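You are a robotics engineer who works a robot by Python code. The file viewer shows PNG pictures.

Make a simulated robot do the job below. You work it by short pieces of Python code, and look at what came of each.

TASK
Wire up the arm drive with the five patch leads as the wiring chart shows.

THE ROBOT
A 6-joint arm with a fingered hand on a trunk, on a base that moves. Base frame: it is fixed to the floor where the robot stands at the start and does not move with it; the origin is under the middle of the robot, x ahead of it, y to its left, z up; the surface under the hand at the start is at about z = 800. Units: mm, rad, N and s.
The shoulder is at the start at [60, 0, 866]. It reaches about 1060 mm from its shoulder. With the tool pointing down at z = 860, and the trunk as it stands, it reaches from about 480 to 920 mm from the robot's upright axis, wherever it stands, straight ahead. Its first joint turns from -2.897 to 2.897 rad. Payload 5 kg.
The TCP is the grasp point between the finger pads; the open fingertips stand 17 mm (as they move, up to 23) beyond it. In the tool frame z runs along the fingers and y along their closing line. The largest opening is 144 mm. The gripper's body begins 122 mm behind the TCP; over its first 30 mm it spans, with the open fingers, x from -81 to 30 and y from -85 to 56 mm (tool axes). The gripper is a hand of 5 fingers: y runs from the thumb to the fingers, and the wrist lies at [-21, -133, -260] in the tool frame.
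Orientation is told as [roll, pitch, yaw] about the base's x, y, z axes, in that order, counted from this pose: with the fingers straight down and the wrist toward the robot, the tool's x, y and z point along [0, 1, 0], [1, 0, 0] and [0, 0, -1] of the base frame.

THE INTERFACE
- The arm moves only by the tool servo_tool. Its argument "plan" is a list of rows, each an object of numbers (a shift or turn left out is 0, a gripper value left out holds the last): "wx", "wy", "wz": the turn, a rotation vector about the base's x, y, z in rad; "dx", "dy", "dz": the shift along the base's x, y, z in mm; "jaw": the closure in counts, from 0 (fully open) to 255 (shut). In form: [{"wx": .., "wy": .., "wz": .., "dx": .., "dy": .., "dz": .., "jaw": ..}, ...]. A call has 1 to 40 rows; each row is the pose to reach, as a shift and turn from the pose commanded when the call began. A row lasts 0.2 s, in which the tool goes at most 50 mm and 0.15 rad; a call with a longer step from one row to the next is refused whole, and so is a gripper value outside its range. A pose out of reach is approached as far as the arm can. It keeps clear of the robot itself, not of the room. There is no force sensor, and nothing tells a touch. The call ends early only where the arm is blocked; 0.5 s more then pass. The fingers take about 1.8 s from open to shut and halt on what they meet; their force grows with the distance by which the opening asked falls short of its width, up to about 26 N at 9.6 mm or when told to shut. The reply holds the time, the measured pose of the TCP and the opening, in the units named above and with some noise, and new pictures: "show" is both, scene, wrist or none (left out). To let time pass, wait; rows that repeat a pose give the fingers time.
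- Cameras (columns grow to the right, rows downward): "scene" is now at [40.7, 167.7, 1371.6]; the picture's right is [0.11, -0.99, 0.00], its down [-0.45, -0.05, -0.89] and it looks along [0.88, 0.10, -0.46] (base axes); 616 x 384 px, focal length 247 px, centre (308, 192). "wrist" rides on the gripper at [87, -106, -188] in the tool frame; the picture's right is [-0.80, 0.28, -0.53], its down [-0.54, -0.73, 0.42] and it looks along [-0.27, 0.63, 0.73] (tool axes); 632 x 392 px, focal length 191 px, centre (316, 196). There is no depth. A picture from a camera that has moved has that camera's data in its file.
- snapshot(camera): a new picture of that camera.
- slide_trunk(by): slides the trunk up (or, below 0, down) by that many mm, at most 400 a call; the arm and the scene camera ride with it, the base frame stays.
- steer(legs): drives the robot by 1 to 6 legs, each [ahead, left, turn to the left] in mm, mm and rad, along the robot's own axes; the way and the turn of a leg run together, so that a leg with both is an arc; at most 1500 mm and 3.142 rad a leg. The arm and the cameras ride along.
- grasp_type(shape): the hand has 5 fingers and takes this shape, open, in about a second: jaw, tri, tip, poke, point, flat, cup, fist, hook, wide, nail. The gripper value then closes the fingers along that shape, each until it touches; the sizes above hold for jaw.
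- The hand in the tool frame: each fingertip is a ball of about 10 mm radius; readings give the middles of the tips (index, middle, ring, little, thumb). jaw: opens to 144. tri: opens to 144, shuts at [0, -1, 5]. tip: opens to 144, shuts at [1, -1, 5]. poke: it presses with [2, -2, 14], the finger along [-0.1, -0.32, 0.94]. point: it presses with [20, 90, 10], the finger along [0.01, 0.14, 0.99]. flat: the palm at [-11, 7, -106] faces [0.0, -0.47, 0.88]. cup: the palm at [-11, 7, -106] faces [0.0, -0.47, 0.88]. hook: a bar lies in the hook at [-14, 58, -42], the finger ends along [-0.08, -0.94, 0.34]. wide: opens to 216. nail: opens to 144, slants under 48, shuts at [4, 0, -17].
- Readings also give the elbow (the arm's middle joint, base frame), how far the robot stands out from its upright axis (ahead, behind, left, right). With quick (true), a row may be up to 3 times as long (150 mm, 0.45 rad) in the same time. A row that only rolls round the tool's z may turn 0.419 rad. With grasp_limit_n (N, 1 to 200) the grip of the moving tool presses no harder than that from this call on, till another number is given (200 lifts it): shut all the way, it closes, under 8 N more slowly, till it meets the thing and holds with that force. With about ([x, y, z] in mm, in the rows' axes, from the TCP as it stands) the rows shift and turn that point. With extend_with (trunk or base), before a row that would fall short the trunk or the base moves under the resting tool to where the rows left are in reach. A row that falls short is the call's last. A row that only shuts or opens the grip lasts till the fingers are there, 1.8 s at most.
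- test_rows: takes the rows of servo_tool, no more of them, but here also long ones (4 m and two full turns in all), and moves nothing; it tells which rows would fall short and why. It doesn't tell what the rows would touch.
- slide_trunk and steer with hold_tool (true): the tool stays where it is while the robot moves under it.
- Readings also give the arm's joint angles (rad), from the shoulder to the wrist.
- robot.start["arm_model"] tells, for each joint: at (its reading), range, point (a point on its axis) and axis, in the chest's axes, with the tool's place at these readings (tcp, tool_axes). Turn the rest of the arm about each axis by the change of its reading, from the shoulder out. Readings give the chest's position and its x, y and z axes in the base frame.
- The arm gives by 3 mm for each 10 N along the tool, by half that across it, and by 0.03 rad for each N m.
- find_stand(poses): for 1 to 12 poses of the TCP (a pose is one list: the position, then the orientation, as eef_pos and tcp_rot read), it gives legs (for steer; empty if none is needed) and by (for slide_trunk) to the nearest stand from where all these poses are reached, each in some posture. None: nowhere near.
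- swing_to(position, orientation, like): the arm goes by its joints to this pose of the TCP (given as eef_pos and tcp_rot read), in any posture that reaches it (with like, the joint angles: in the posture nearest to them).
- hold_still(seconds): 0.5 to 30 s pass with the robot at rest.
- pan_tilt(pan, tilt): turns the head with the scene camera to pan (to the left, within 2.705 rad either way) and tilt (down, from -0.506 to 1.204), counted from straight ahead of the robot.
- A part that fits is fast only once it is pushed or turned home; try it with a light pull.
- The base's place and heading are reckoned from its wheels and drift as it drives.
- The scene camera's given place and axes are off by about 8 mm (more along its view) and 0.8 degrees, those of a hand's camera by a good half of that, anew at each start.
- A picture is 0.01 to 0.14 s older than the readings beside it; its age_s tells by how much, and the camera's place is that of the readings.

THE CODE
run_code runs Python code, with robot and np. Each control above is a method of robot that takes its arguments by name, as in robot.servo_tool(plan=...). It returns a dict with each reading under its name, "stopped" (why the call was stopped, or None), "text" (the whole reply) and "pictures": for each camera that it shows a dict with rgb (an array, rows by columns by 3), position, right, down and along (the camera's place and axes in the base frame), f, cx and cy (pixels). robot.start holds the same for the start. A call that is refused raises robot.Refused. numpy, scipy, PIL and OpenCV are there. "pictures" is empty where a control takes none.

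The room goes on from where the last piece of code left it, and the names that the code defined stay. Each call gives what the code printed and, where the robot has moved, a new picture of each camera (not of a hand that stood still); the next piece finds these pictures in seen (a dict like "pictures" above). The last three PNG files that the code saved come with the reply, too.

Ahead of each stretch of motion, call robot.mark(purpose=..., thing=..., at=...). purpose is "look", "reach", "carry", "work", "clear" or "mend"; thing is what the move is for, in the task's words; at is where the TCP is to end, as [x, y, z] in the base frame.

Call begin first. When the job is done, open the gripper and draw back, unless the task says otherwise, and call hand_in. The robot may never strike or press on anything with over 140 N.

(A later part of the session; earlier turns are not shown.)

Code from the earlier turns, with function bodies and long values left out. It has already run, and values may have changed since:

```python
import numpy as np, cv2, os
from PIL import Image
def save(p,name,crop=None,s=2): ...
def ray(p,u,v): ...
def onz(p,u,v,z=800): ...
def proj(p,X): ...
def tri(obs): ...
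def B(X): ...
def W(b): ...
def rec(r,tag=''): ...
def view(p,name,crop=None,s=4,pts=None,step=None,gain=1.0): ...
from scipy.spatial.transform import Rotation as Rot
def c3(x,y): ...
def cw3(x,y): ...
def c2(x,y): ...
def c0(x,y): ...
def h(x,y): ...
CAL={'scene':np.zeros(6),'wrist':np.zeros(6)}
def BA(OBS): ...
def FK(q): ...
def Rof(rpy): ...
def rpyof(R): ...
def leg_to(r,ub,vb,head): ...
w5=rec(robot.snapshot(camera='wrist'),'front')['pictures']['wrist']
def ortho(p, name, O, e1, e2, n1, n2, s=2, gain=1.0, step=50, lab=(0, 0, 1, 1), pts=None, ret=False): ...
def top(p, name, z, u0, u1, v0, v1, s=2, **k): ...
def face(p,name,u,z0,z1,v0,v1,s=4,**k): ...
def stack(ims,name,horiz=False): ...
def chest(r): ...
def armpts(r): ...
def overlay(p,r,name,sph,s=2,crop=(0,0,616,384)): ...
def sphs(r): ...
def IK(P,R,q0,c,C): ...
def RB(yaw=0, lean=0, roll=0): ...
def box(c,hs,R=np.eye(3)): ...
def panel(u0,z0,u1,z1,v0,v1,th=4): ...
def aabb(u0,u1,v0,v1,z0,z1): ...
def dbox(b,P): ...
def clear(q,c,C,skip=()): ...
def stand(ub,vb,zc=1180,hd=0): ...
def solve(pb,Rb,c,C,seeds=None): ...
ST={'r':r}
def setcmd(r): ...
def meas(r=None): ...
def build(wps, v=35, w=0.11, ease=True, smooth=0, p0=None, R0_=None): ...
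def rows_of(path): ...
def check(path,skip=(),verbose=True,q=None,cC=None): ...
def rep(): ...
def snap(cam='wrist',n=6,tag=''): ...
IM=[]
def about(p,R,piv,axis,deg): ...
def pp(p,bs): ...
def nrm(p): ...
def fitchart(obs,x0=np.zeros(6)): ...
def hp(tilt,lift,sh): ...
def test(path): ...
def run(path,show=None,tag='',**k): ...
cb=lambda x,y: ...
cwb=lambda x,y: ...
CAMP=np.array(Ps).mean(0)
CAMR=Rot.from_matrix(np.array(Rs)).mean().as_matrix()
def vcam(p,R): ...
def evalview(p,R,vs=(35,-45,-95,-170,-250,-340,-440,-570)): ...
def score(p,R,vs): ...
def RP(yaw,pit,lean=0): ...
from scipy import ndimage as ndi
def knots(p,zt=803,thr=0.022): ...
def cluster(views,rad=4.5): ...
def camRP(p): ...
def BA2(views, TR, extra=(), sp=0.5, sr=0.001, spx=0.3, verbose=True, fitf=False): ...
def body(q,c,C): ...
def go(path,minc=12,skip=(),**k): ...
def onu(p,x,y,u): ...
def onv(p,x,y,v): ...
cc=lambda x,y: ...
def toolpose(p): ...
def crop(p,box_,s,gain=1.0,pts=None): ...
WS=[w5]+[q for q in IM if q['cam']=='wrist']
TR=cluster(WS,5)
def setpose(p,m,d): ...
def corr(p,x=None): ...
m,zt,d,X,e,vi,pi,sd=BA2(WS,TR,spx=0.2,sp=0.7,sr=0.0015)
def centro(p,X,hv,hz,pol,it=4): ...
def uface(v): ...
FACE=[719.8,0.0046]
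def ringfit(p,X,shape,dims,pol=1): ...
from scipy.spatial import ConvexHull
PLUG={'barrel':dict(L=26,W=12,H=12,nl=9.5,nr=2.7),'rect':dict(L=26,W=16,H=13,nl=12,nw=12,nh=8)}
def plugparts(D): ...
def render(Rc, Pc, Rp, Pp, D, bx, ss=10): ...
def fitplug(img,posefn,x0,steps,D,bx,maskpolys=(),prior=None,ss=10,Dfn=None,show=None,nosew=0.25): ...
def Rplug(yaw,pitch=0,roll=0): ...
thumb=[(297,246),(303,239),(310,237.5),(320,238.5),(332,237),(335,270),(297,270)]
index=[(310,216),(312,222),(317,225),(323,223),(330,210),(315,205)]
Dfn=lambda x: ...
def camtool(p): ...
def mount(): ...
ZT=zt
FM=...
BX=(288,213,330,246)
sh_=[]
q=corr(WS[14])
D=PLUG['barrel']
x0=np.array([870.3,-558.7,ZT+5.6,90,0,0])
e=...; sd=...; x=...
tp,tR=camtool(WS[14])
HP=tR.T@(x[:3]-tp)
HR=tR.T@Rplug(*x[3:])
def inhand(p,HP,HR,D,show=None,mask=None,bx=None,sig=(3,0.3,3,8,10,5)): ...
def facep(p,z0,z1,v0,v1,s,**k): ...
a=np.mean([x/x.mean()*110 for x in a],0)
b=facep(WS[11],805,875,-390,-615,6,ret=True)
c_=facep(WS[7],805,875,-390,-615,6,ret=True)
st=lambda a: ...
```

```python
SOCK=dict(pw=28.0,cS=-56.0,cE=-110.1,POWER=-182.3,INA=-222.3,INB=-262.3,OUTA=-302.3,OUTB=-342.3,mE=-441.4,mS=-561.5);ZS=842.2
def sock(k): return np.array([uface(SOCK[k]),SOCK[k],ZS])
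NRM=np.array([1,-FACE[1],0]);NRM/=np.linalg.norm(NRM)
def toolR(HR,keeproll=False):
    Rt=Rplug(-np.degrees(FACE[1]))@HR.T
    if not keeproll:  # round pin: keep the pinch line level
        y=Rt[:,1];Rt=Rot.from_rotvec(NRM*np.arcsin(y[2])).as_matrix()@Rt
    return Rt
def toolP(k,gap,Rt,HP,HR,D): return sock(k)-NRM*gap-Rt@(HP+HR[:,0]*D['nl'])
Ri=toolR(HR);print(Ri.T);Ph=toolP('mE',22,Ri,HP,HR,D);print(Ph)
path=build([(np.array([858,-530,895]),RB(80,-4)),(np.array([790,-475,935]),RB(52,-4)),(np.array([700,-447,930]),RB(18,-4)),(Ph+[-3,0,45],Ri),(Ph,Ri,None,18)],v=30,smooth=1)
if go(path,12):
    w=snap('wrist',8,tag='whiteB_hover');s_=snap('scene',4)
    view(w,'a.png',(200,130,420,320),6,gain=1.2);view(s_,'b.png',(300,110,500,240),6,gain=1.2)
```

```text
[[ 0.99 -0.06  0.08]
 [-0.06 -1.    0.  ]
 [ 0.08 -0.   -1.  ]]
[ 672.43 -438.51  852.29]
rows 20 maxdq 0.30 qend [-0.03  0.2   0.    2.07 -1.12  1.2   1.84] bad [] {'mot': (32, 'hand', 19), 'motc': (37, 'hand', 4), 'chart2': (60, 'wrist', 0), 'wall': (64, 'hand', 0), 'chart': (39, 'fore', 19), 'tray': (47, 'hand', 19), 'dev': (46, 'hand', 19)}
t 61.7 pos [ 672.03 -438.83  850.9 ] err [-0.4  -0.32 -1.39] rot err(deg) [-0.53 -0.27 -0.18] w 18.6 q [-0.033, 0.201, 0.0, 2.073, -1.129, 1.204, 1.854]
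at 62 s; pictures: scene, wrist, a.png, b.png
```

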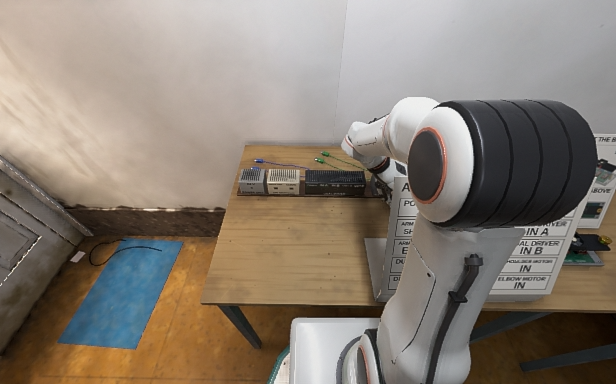

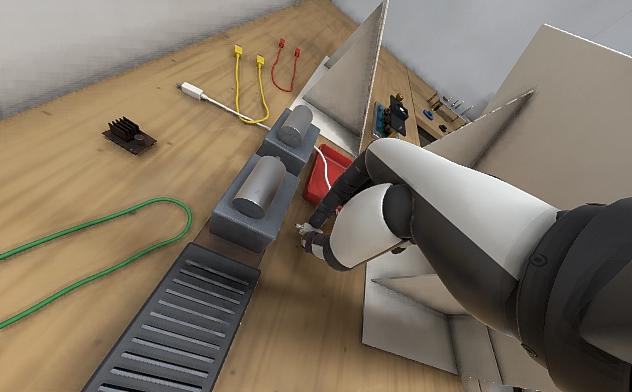

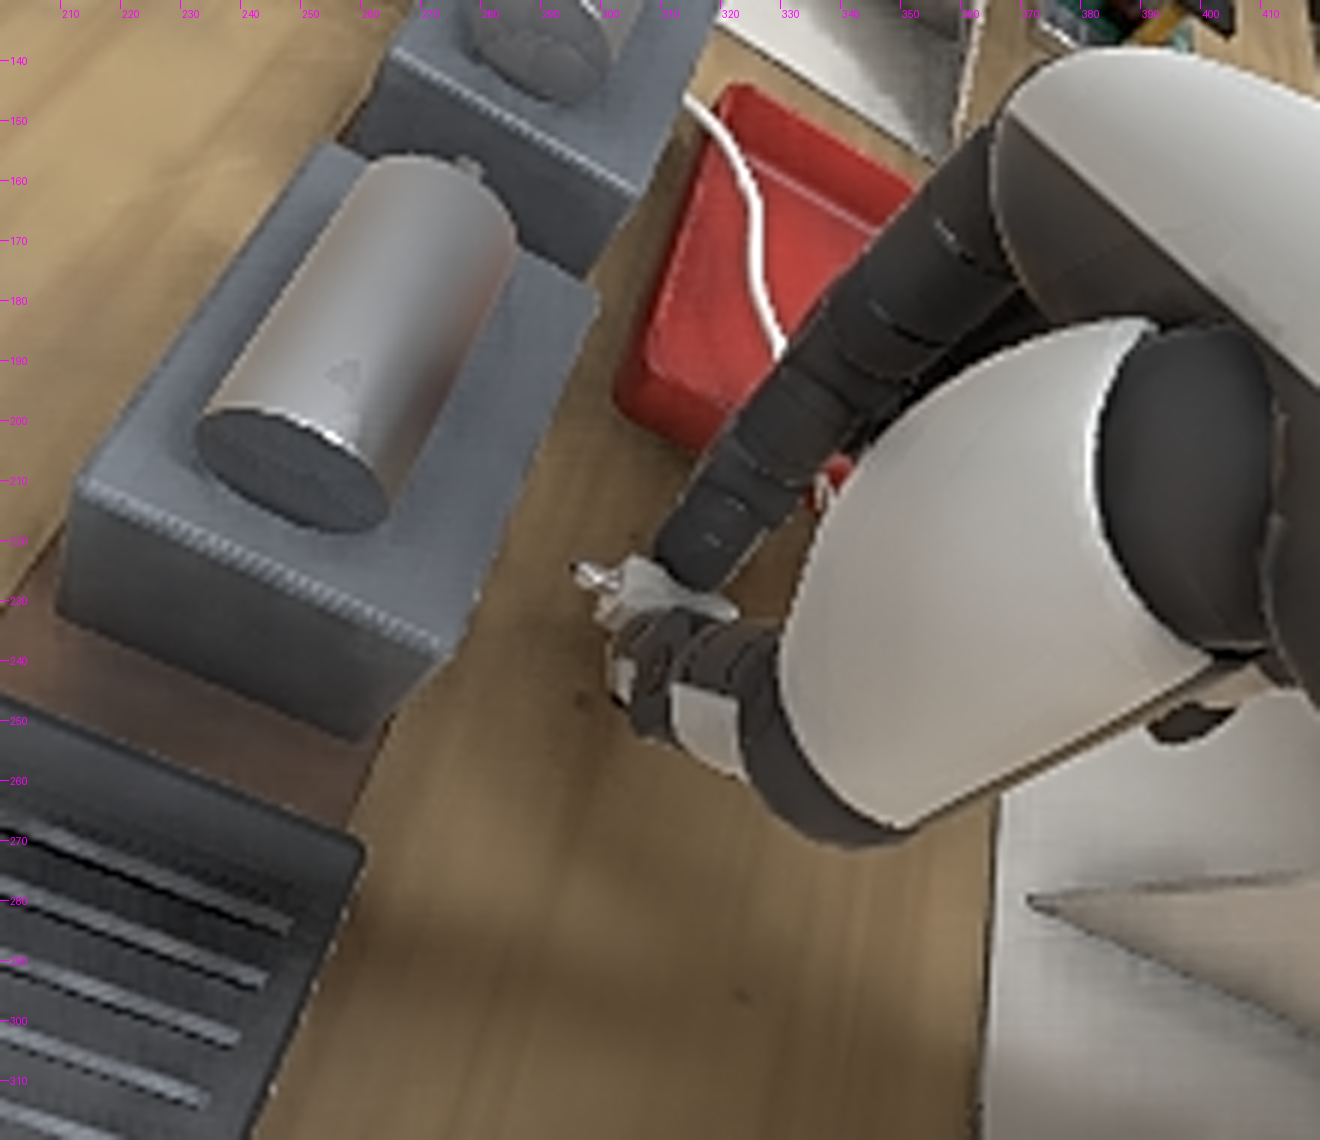

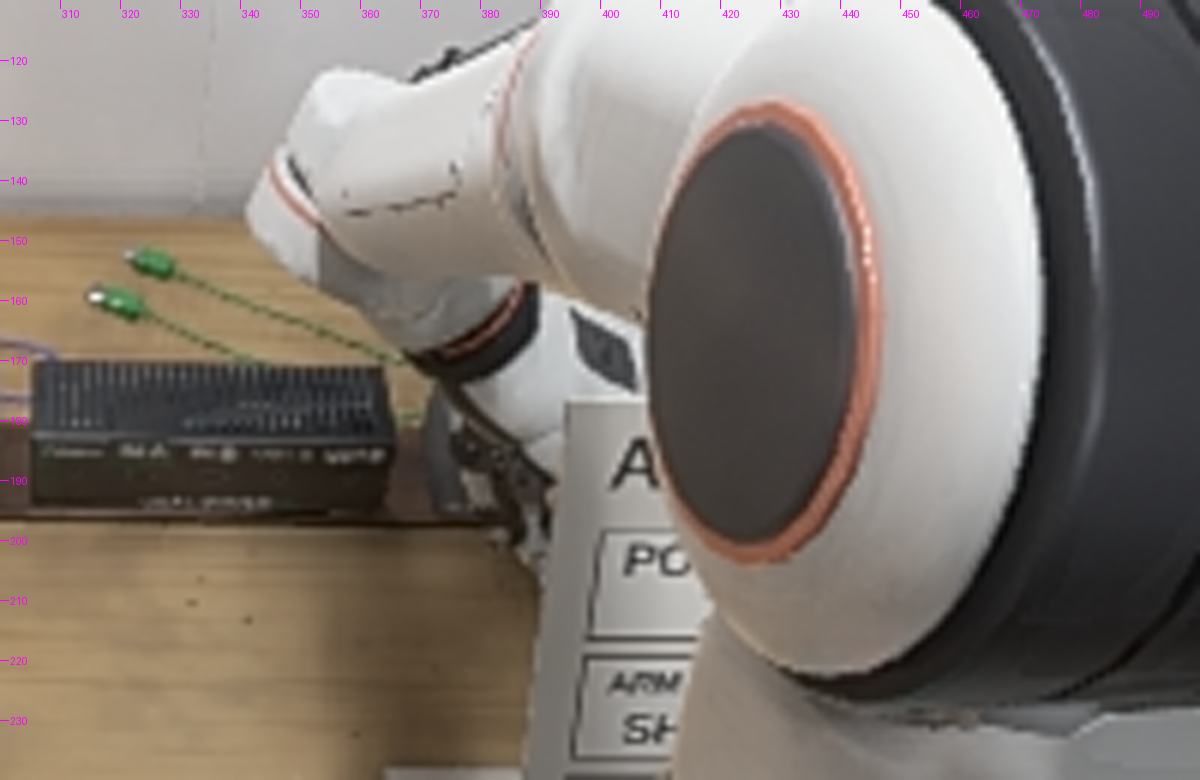

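```python
import time
def rebuild(verbose=True):
    global WS,TR,KN,ZT
    WS=[w5]+[q for q in IM if q['cam']=='wrist']
    for p in WS:
        if 'kn' not in p: p['kn']=knots(p,ZT)
    TR=cluster2(WS)
    m,zt,d,X,e,vi,pi,sd=BA2(WS,TR,spx=0.2,sp=0.7,sr=0.0015,verbose=verbose)
    CAL['wrist']=m.copy();ZT=zt
    for p,di in zip(WS,d): setpose(p,m,di)
    KN=X[:len(TR)];return d,sd
def cluster2(views,rad=4.0,mn=2):
    from scipy.cluster.hierarchy import fcluster,linkage
    pts=[]
    for i,p in enumerate(views):
        q=corr(p)
        for k in p['kn']:
            b=B(onz(q,k[2],k[3],ZT));pts.append((i,b[0],b[1],k[2],k[3],k[4]))
    pts=np.array(pts);lab=fcluster(linkage(pts[:,1:3],'average'),rad,'distance');T=[]
    for l in set(lab):
        a=pts[lab==l]
        if len(set(a[:,0]))>=3 and len(set(a[:,0]))==len(a): T.append(a)
    return T
t0=time.time();d,sd=rebuild();print(time.time()-t0,len(TR))
i=len(WS)-1;print(d[i],sd[8+6*i:14+6*i])
obs=[o for a in TR for o in a if o[0]==i];print(len(obs),len(w['kn']))
view(w,'a.png',None,2.3,step=50,gain=1.3,pts=[o[3:5] for o in obs])
sh_=[];HP2,HR2=inhand(w,HP,HR,D,sh_);stack(sh_,'b.png')
tp,tR=camtool(w);print('tool',tp,'cmd',ST['p']);print('tip-sock',tp+tR@(HP2+HR2[:,0]*9.3)-sock('mE'),'old',tp+tR@(HP+HR[:,0]*9.3)-sock('mE'),'axis',tR@HR2[:,0])
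```

```text
mount deg [ 0.09  0.05 -0.27] +- [0.06 0.07 0.08] mm [ -0.1    5.62 -14.29] +- [0.66 0.79 0.81] zt 800.47+-1.04 df -0.00 rms 0.176 med 0.068
per view rms [0.3, 0.08, 0.16, 0.15, 0.19, 0.15, 0.15, 0.19, 0.11, 0.1, 0.22, 0.24, 0.19, 0.1, 0.05, 0.35, 0.19]
1.0281939506530762 38
[ 0.   -0.    0.    0.07  0.12 -0.99] [0.   0.   0.   0.63 0.67 0.55]
6 16
inhand d [-0.38  0.28  1.12  0.72 -1.37  1.7 ] sd [0.21 0.22 0.39 0.75 1.04 1.11] e 4.6 tip [22.19  1.5  12.56]
tool [ 672.28 -436.38  851.71] cmd [ 672.43 -438.51  852.29]
tip-sock [-22.43   2.03  -1.08] old [-22.13   2.05  -0.48] axis [1.   0.   0.03]
at 62 s; pictures: a.png, b.png
```

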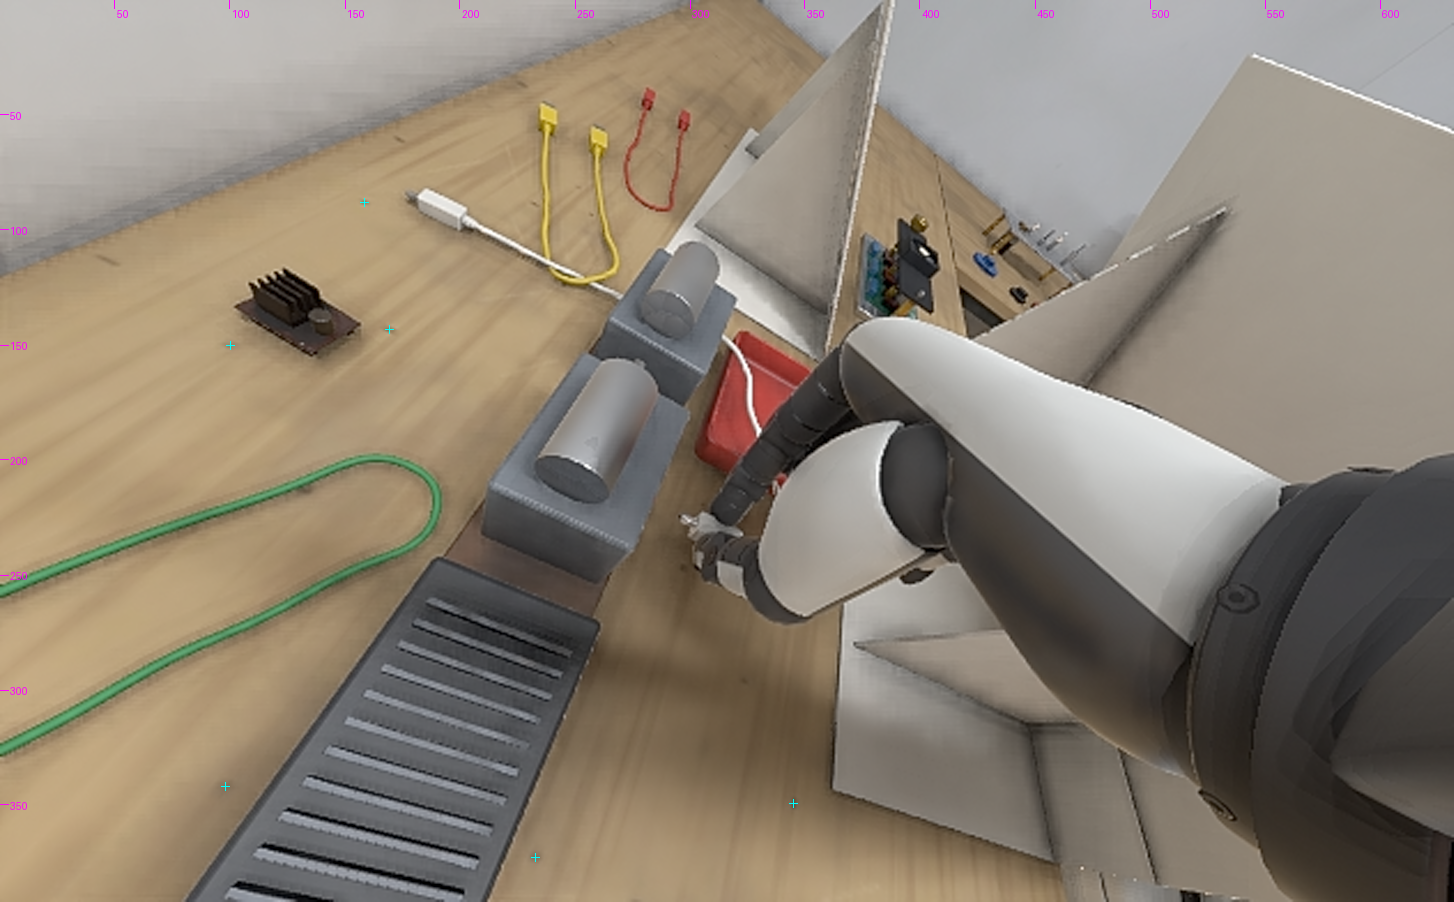

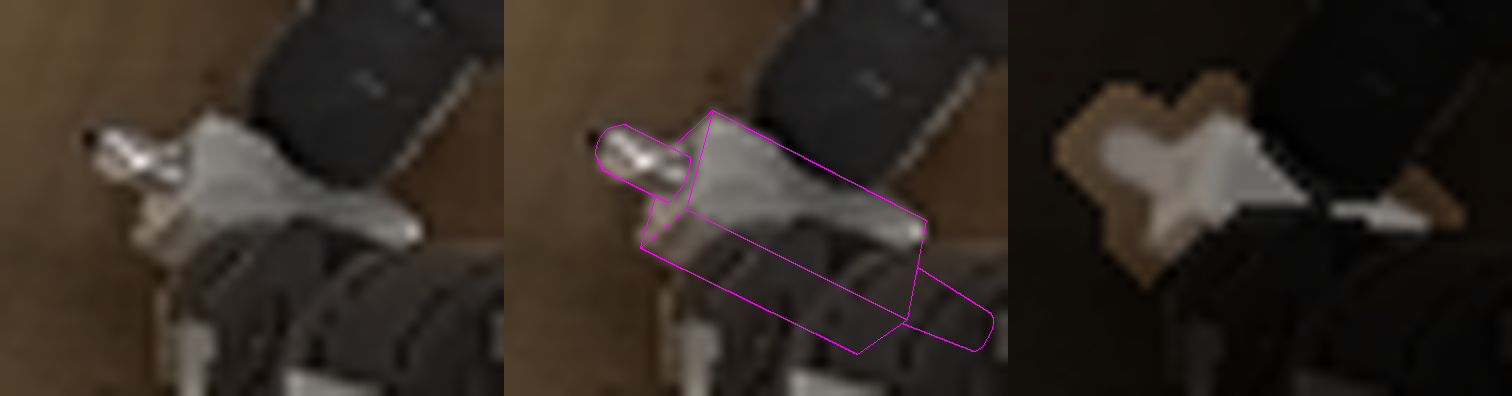

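```python
for i,p in enumerate(WS):
    if 'cmd' not in p: continue
    tp,tR=camtool(p);e_=B(p['r']['eef_pos']);raw=toolpose(p)[0];fk=B(armpts(p['r'])[0])
    print(i,p['tag'][:12].ljust(12),'BA-cmd',tp-p['cmd'][0],'raw-cmd',raw-p['cmd'][0],'eef-cmd',e_-p['cmd'][0],'fk-cmd',fk-p['cmd'][0],np.degrees(Rot.from_matrix(tR@p['cmd'][1].T).as_rotvec()))
stack([top(WS[i],None,870.5,705,795,-385,-495,5,step=10,gain=1.3) for i in (7,8,12)],'/tmp/1.jpg',True);a=Image.open('/tmp/1.jpg').copy()
stack([top(WS[i],None,870.5,705,795,-385,-495,5,step=10,gain=1.3) for i in (13,15,16)],'/tmp/1.jpg',True);b=Image.open('/tmp/1.jpg').copy()
stack([a,b],'a.png')
```

```text
1 prechart     BA-cmd [-0.5  -1.57 -0.7 ] raw-cmd [-0.49 -1.57 -0.96] eef-cmd [-0.28 -1.44  0.26] fk-cmd [ 0.37 -2.06  1.12] [-0.18 -0.05  0.21]
2 grip         BA-cmd [0.12 0.03 0.34] raw-cmd [0.04 0.74 1.18] eef-cmd [0.08 0.11 0.89] fk-cmd [ 0.65 -0.89  1.49] [-0.19  0.01  0.33]
3 test         BA-cmd [ 0.25 -0.9   0.23] raw-cmd [-0.3  -1.09  0.14] eef-cmd [ 0.1  -0.8   0.11] fk-cmd [ 0.63  1.04 -0.13] [0.   0.16 0.44]
4 lift         BA-cmd [-1.12  0.6  -0.72] raw-cmd [-2.3   0.14 -0.86] eef-cmd [-0.73  0.   -0.79] fk-cmd [0.01 1.52 0.14] [-0.21  0.13  0.13]
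5 set          BA-cmd [-45.82 145.92  47.27] raw-cmd [-45.61 146.41  47.61] eef-cmd [-46.12 146.08  46.68] fk-cmd [-46.27 146.27  46.79] [ -0.07 -10.75   0.3 ]
6 set          BA-cmd [1.05 0.44 8.15] raw-cmd [1.73 1.47 7.97] eef-cmd [1.05 0.06 7.58] fk-cmd [1.09 0.43 7.76] [-0.1  -0.36 -0.5 ]
7 set          BA-cmd [ 1.95 -1.31 -0.43] raw-cmd [ 2.06 -1.87 -0.76] eef-cmd [ 1.16 -0.49  0.6 ] fk-cmd [ 1.56 -1.01  0.31] [ 0.34 -0.26 -0.24]
8 set          BA-cmd [1.17 0.23 0.85] raw-cmd [ 1.13 -0.21  0.95] eef-cmd [1.04 0.35 0.17] fk-cmd [1.14 0.21 0.84] [ 0.26 -0.32 -0.22]
9 over         BA-cmd [-1.23  1.62 -1.17] raw-cmd [-0.7   1.78 -0.58] eef-cmd [-1.34  1.43 -1.8 ] fk-cmd [-1.04  1.59  1.16] [-0.42 -0.51 -0.16]
10 driver       BA-cmd [-0.77  0.27 -1.43] raw-cmd [-0.25  0.12 -1.95] eef-cmd [ 0.83  0.69 -0.8 ] fk-cmd [-0.13 -0.14 -1.65] [-0.01 -0.45  0.01]
11 driver2      BA-cmd [-0.42  0.75 -1.78] raw-cmd [-0.87  0.93 -1.66] eef-cmd [-0.37  1.32 -1.4 ] fk-cmd [ 0.59  0.89 -2.13] [ 0.02 -0.51  0.02]
12 whiteB       BA-cmd [-0.08  0.39 -0.43] raw-cmd [ 0.33  0.02 -0.11] eef-cmd [-0.05  0.45 -0.4 ] fk-cmd [ 0.56 -0.61 -0.27] [ 0.22 -0.39 -0.13]
13 whiteB_down  BA-cmd [-1.39  0.44  2.68] raw-cmd [-1.47  1.24  3.23] eef-cmd [0.16 0.38 2.7 ] fk-cmd [-0.62 -1.55  3.3 ] [ 0.13 -0.4  -0.24]
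14 whiteB_grip  BA-cmd [-0.85  0.7  -0.26] raw-cmd [-1.36 -0.12 -0.64] eef-cmd [0.43 0.79 0.1 ] fk-cmd [-0.27 -2.23  0.37] [ 0.15 -0.43 -0.18]
15 whiteB_lift  BA-cmd [-0.68  1.5   0.18] raw-cmd [ 0.05  0.36 -0.34] eef-cmd [ 1.   -0.04 -0.9 ] fk-cmd [ 0.08 -0.15 -0.3 ] [ 0.03 -0.45 -0.24]
16 whiteB_hover BA-cmd [-0.15  2.13 -0.58] raw-cmd [-0.44  2.01  0.51] eef-cmd [-0.4  -0.32 -1.39] fk-cmd [0.51 1.71 0.01] [-0.5  -0.17 -0.23]
at 62 s; pictures: a.png
```

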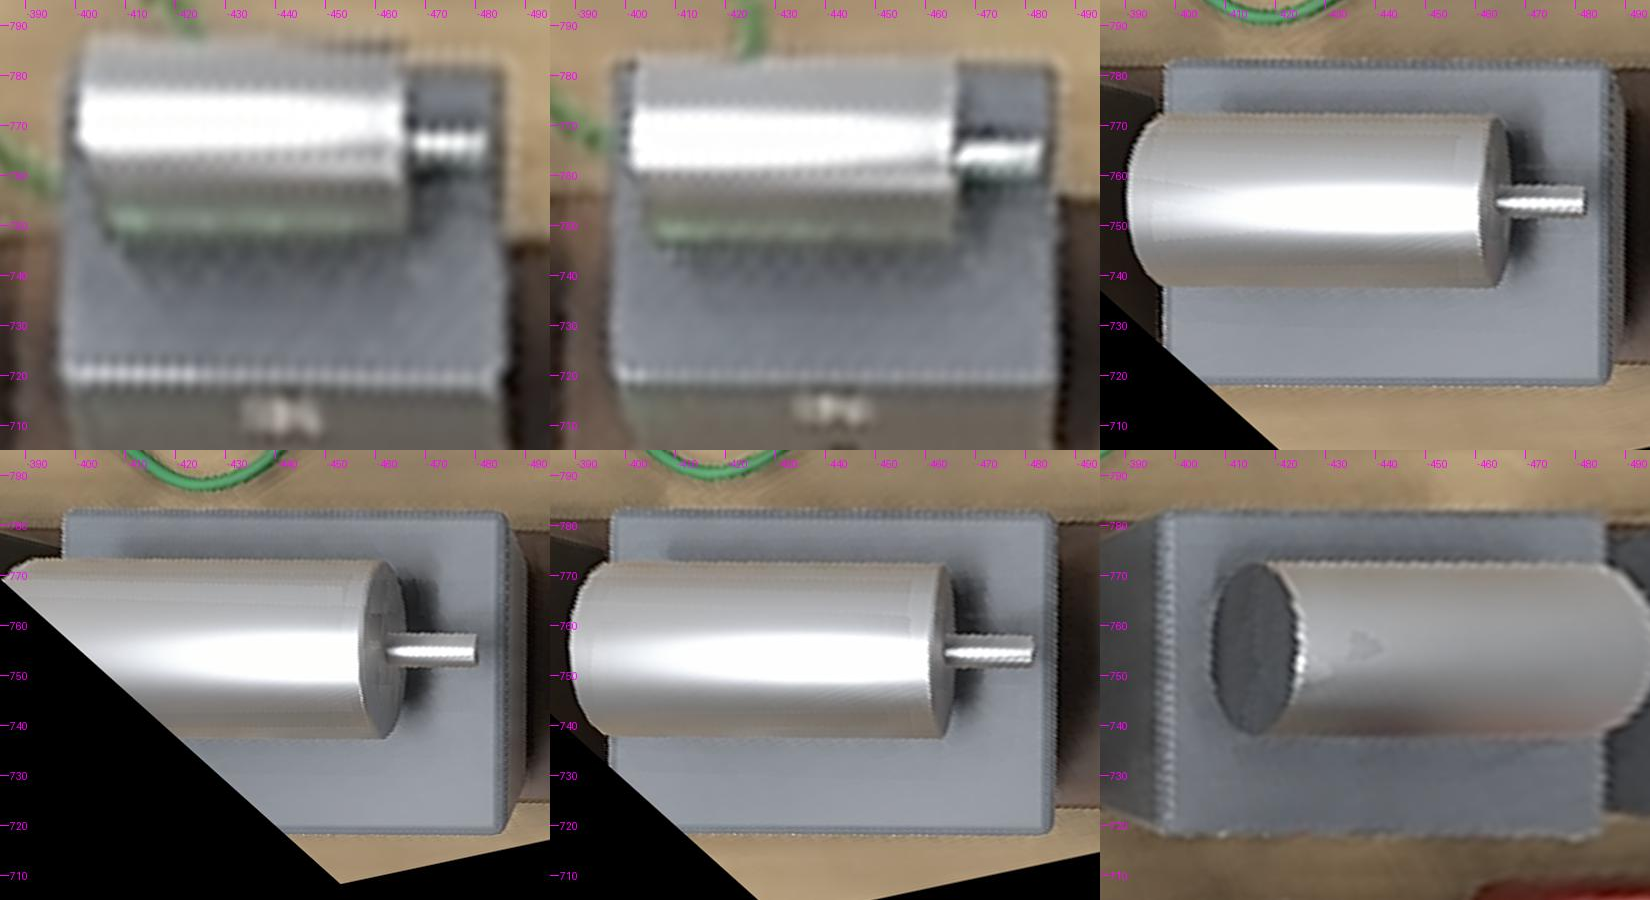

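```python
def locate(tag,k,n=8,upd=False,show=True,bx=None,mask=None):
    global HP,HR
    w=snap('wrist',n,tag=tag);d,sd=rebuild(False);i=len(WS)-1
    tp,tR=camtool(w);fk=B(armpts(ST['r'])[0]);e_=B(ST['r']['eef_pos'])
    sh_=[];P2,R2=inhand(w,HP,HR,D,sh_,mask,bx)
    if upd: HP,HR=P2,R2
    est=0.6*tp+0.2*e_+0.2*fk
    print('BA-cmd',tp-ST['p'],'eef-cmd',e_-ST['p'],'fk-cmd',fk-ST['p'],'nk',sum(1 for a in TR for o in a if o[0]==i))
    e0=est+tR@(HP+HR[:,0]*D['nl'])-sock(k);e1=est+tR@(P2+R2[:,0]*D['nl'])-sock(k)
    print('tip-sock: held',e0,'refit',e1,'axis',tR@HR[:,0],tR@R2[:,0])
    if show: stack([sh_[0],crop(w,(255,185,355,265),12,1.2,pts=pp(w,[sock(k)]))],'a.png')
    return w,e0,e1
def pp(p,bs): q=corr(p);return [proj(q,W(b)) for b in bs]
robot.mark(purpose="work",thing="white lead, first plug, into ELBOW MOTOR IN",at=W(ST['p']+[32,-2,1]).tolist())
r=run(build([(ST['p']+[18.3,-2.0,0.8],ST['R'],None,7)]))
w,e0,e1=locate('whiteB_near','mE')
```

```text
t 63.1 pos [ 691.27 -440.1   852.3 ] err [ 0.54  0.41 -0.79] rot err(deg) [-0.52 -0.15 -0.18] w 18.6 q [-0.026, 0.246, 0.0, 2.011, -1.127, 1.216, 1.831]
inhand d [ 0.46  0.05  1.52  5.22 -7.27  1.3 ] sd [0.22 0.26 0.42 0.9  1.24 1.65] e 5.4 tip [22.89 -0.3  10.54]
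BA-cmd [ 0.67  1.83 -0.67] eef-cmd [ 0.54  0.41 -0.79] fk-cmd [ 0.84  1.11 -0.29] nk 8
tip-sock: held [-3.02 -0.72  0.26] refit [-2.69  1.05  1.71] axis [ 1.   -0.01  0.  ] [0.99 0.07 0.13]
at 63 s; pictures: scene, wrist, a.png
```

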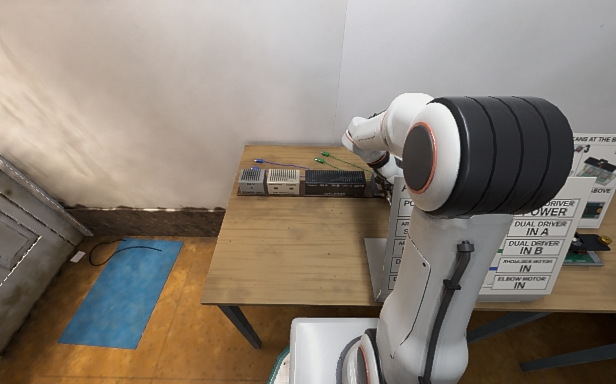

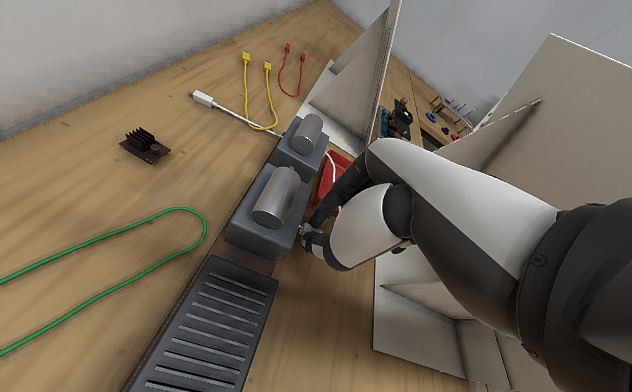

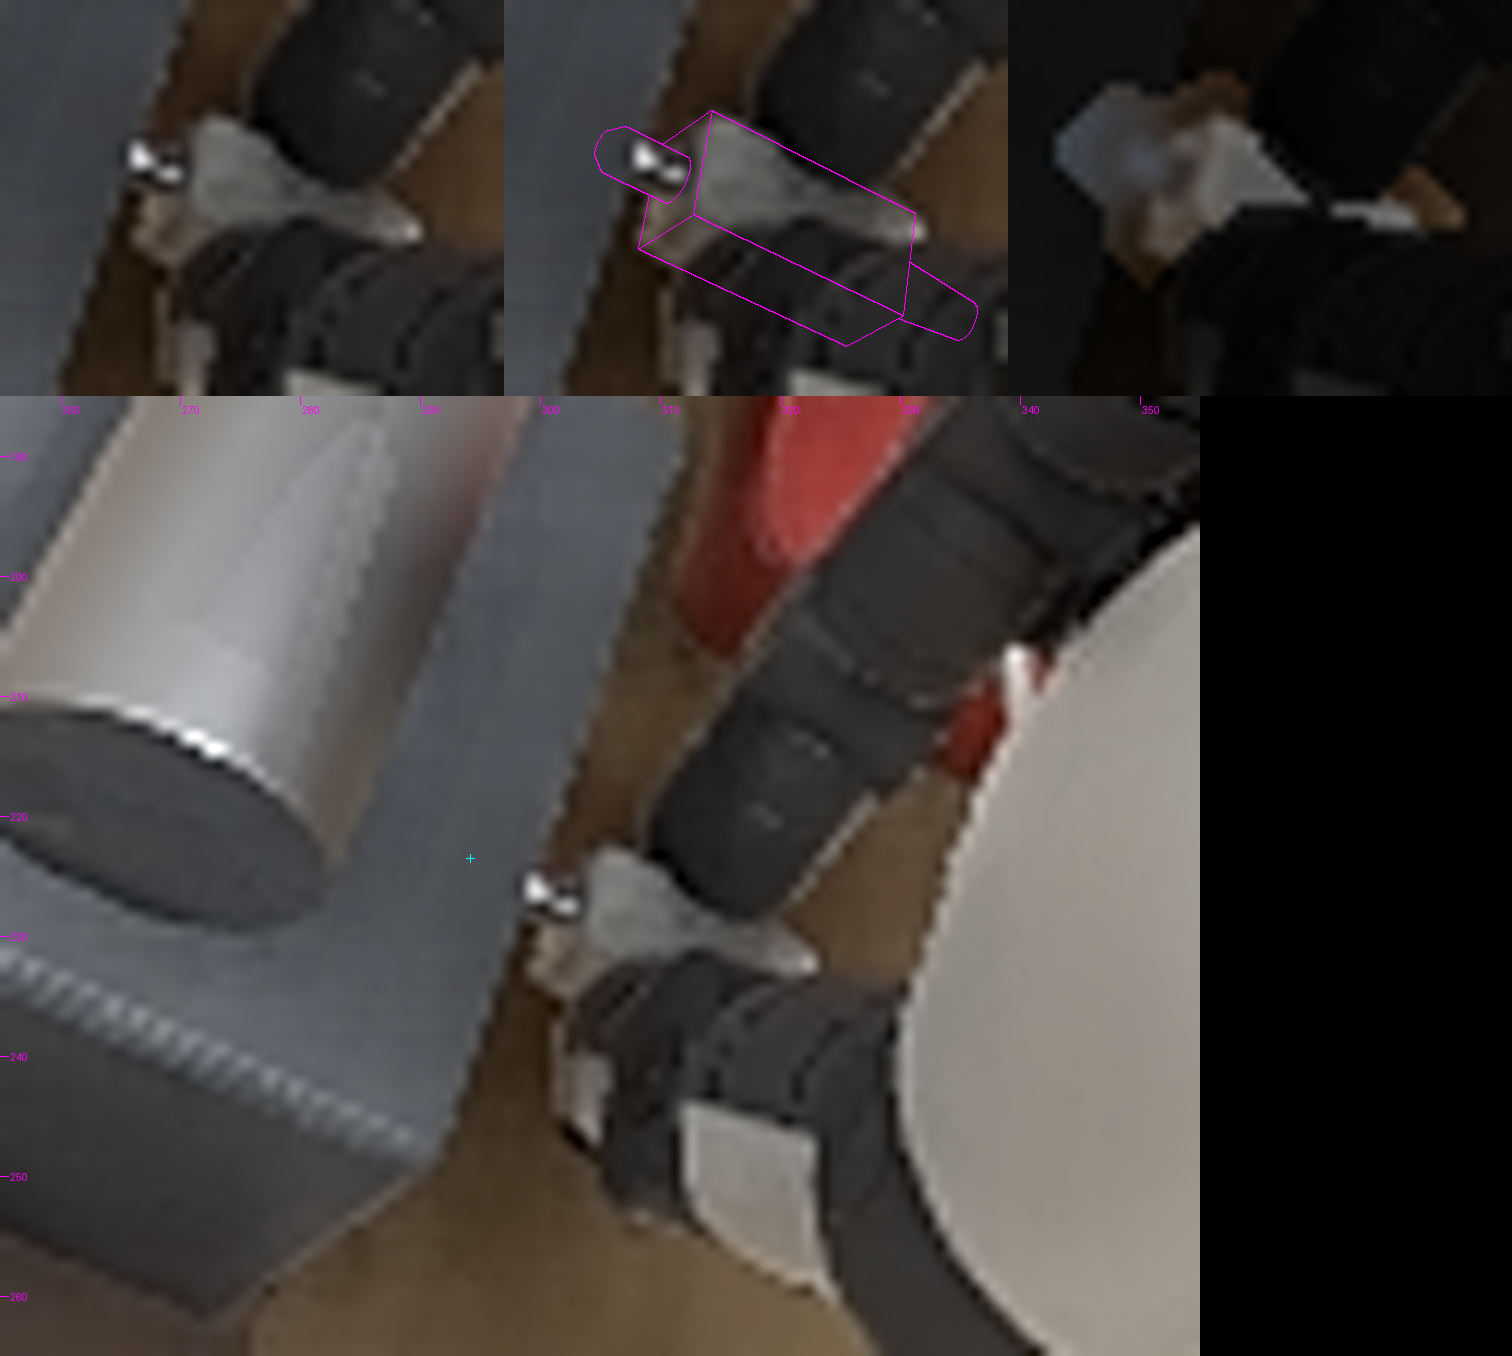

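```python
def push(dv,step=1.5,**k):
    dv=np.array(dv,float);n=int(np.ceil(np.linalg.norm(dv)/step));p0_=ST['p'].copy()
    return run([(p0_+dv*(i+1)/n,ST['R'],ST['jaw']) for i in range(n)],**k)
r=push([7,0.2,0]);print(r['fingertips'][0],r['fingertips'][4])
w,e0,e1=locate('whiteB_in1','mE')
```

```text
t 64.6 pos [ 696.15 -440.03  854.  ] err [-1.58  0.28  0.91] rot err(deg) [-0.52 -0.15 -0.35] w 18.2 q [-0.026, 0.262, 0.0, 1.99, -1.127, 1.227, 1.822]
[2.3, 14.6, 4.4] [1.0, -14.9, 1.9]
inhand d [-0.95  0.04  0.64  0.25  0.34  0.82] sd [0.31 0.29 0.53 1.77 2.23 2.8 ] e 4.5 tip [21.57  1.39 12.76]
BA-cmd [-1.33  1.84 -0.21] eef-cmd [-1.58  0.28  0.91] fk-cmd [-1.55  0.46 -0.41] nk 9
tip-sock: held [ 1.85 -0.74  0.8 ] refit [ 0.96 -0.61 -0.04] axis [ 1.   -0.01  0.  ] [ 1.   -0.01 -0.01]
at 65 s; pictures: scene, wrist, a.png
```

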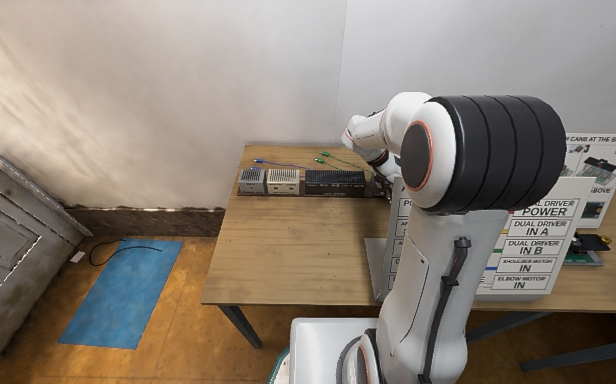

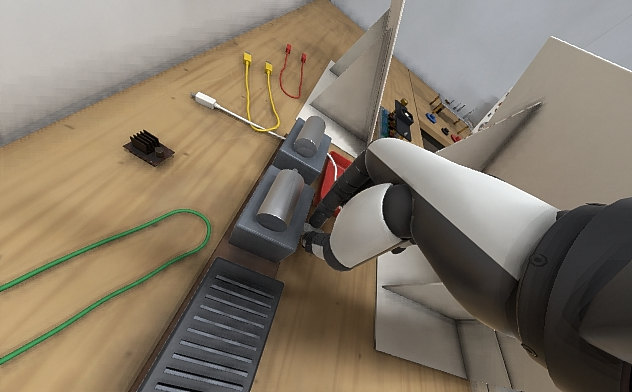

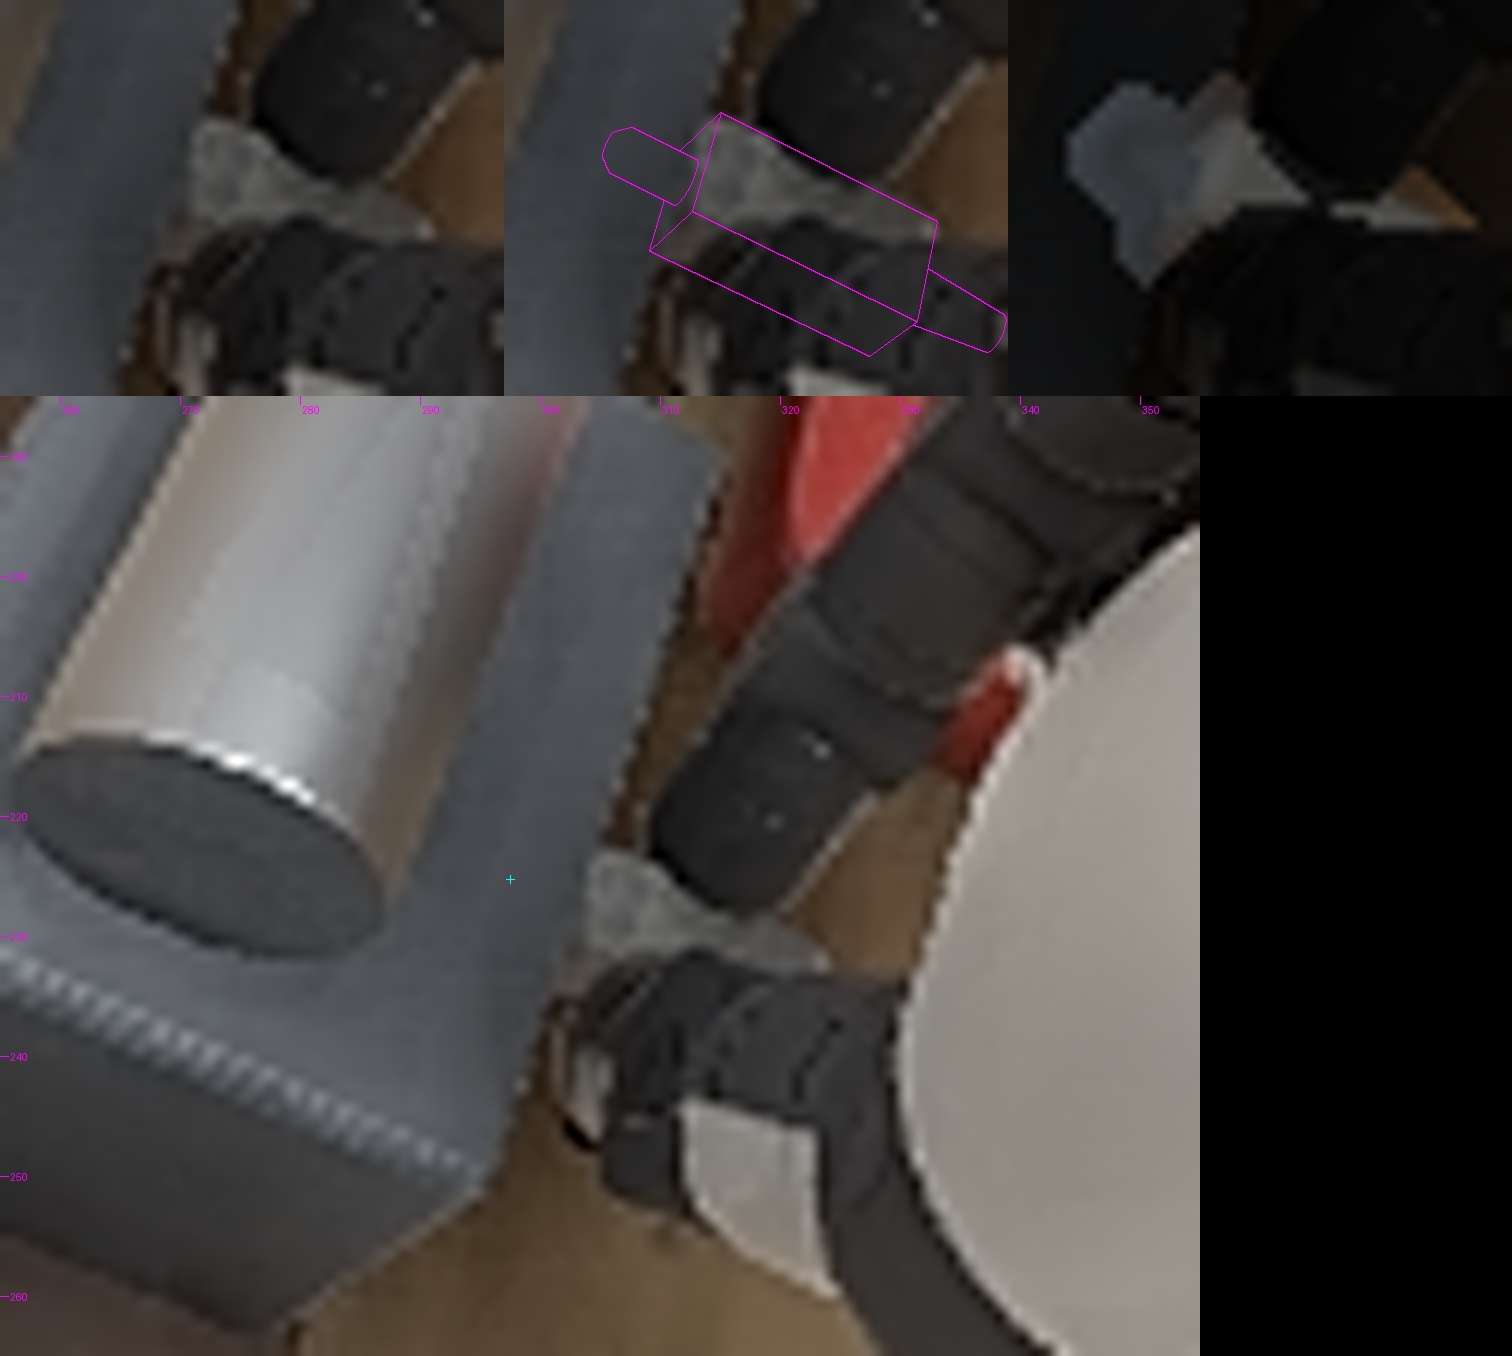

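```python
sh_=[]
for i in (16,17,18):
    q=corr(WS[i]);c0={16:(192,91),17:(202,98),18:(205,100)}[i]
    a=B(onz(q,c0[0]-10,c0[1]-5,ZT+6));b=B(onz(q,c0[0]+10,c0[1]+5,ZT+6));yaw=np.degrees(np.arctan2(*(a-b)[1::-1]))
    Dfn=lambda x:dict(L=x[3],W=x[4],H=x[5],nl=9.5,nr=2.7)
    x,sd,e=fitplug(WS[i]['rgb'],lambda x:(q['Rb'],q['Pb'],Rplug(x[2]),np.array([x[0],x[1],ZT+0.45+x[5]/2])),[a[0],a[1],yaw,27.8,12.8,11],[.25,.25,1,.3,.3,.3],None,(c0[0]-21,c0[1]-16,c0[0]+21,c0[1]+16),[],Dfn=Dfn,show=sh_);print(x,sd,e)
stack(sh_,'a.png')
```

```text
[ 940.82 -596.16    9.75   28.03   14.24    9.28] [0.16 0.19 0.33 0.15 0.14 0.14] 5.378922018912724
[ 940.54 -596.13    9.85   26.95   14.35    9.02] [0.17 0.25 0.32 0.15 0.13 0.21] 5.446514959094797
[ 940.41 -595.85   10.48   27.63   14.22    9.08] [0.14 0.17 0.28 0.15 0.14 0.21] 5.397488719755857
at 65 s; pictures: a.png
```

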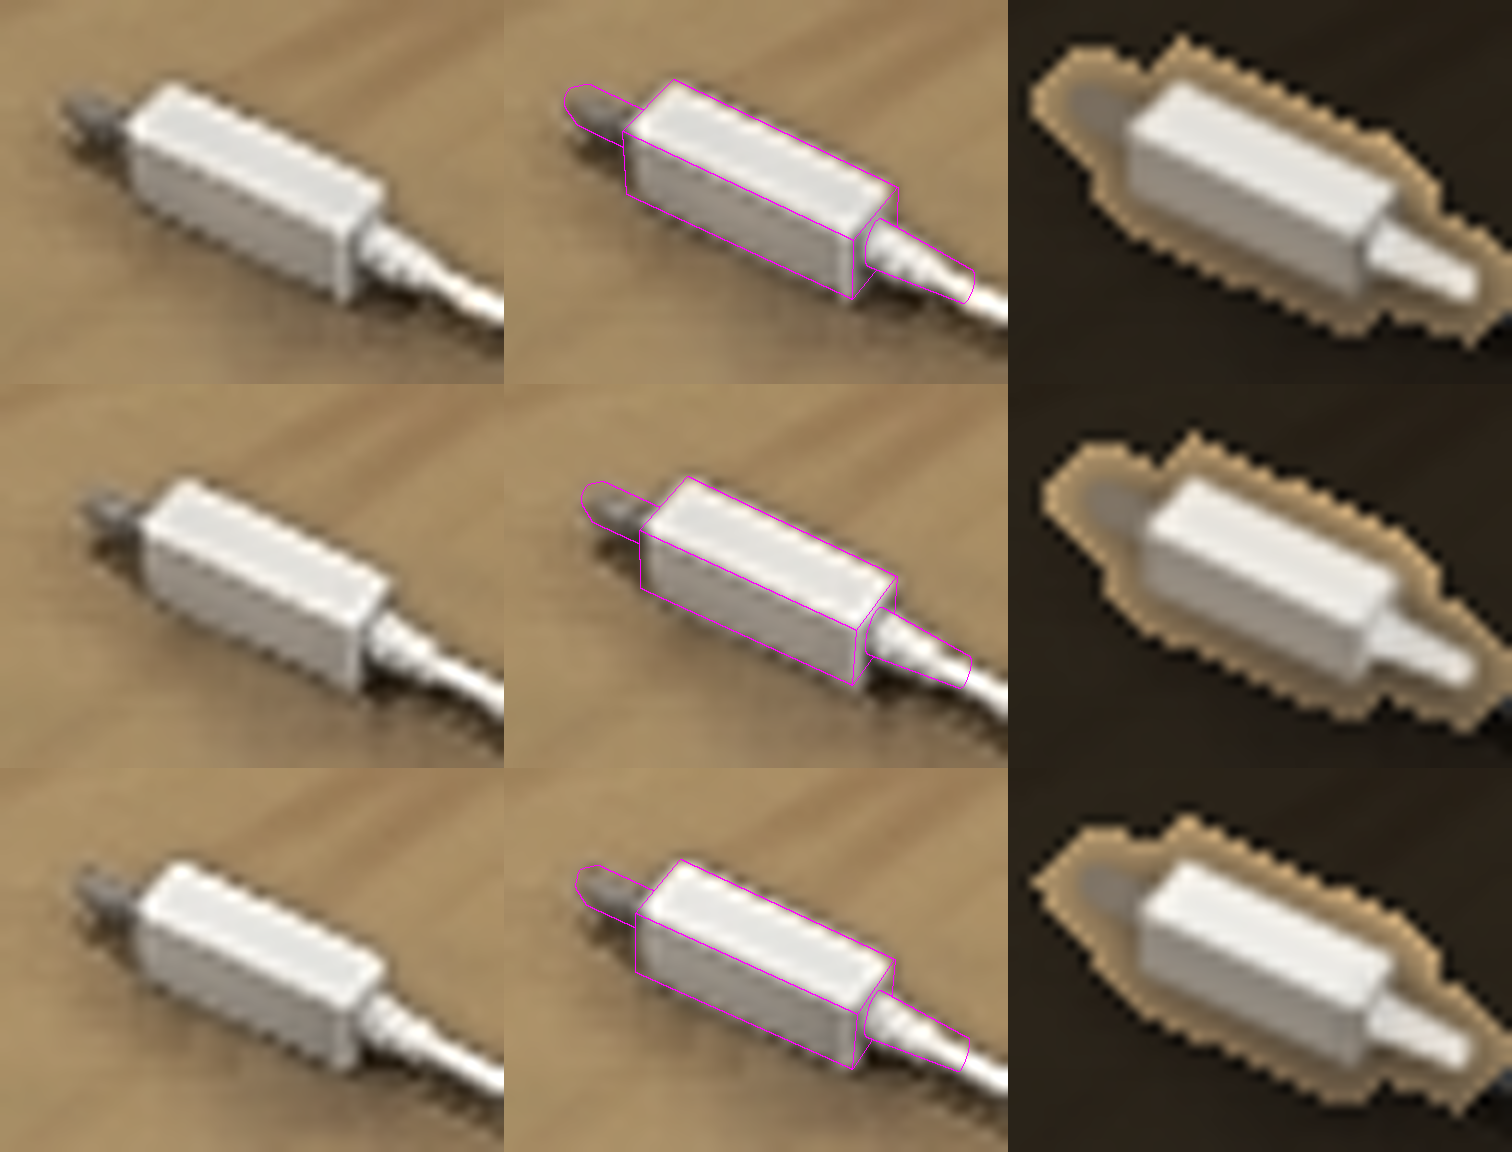

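```python
def relpose(pa,pb):
    # displacement of the camera between two wrist pictures from the solved poses
    return corr(pb)['Pb']-corr(pa)['Pb']
p0_=ST['p'].copy();R_=ST['R']
r=run([(p0_+d,R_,255) for d in np.array([[-1.5,0,0],[-3,0,-0.4],[-3,0,-1.2],[-1.5,0,-1.2],[0,0,-1.2]])])
w,e0,e1=locate('whiteB_in2','mE')
```

```text
t 65.9 pos [ 696.36 -440.39  853.5 ] err [-1.37 -0.07  1.61] rot err(deg) [-0.52 -0.09 -0.41] w 17.9 q [-0.026, 0.262, 0.0, 1.99, -1.127, 1.223, 1.824]
inhand d [  0.42  -0.05   3.93  -0.89 -12.45   3.41] sd [0.65 0.29 0.6  2.06 2.97 1.95] e 4.1 tip [22.87  2.09 11.12]
BA-cmd [-1.2   1.63  0.54] eef-cmd [-1.37 -0.07  1.61] fk-cmd [-0.63  0.73  0.81] nk 11
tip-sock: held [ 2.17 -0.86  0.46] refit [ 2.38 -1.48  1.37] axis [ 1.   -0.01  0.  ] [ 0.98 -0.04  0.22]
at 66 s; pictures: scene, wrist, a.png
```

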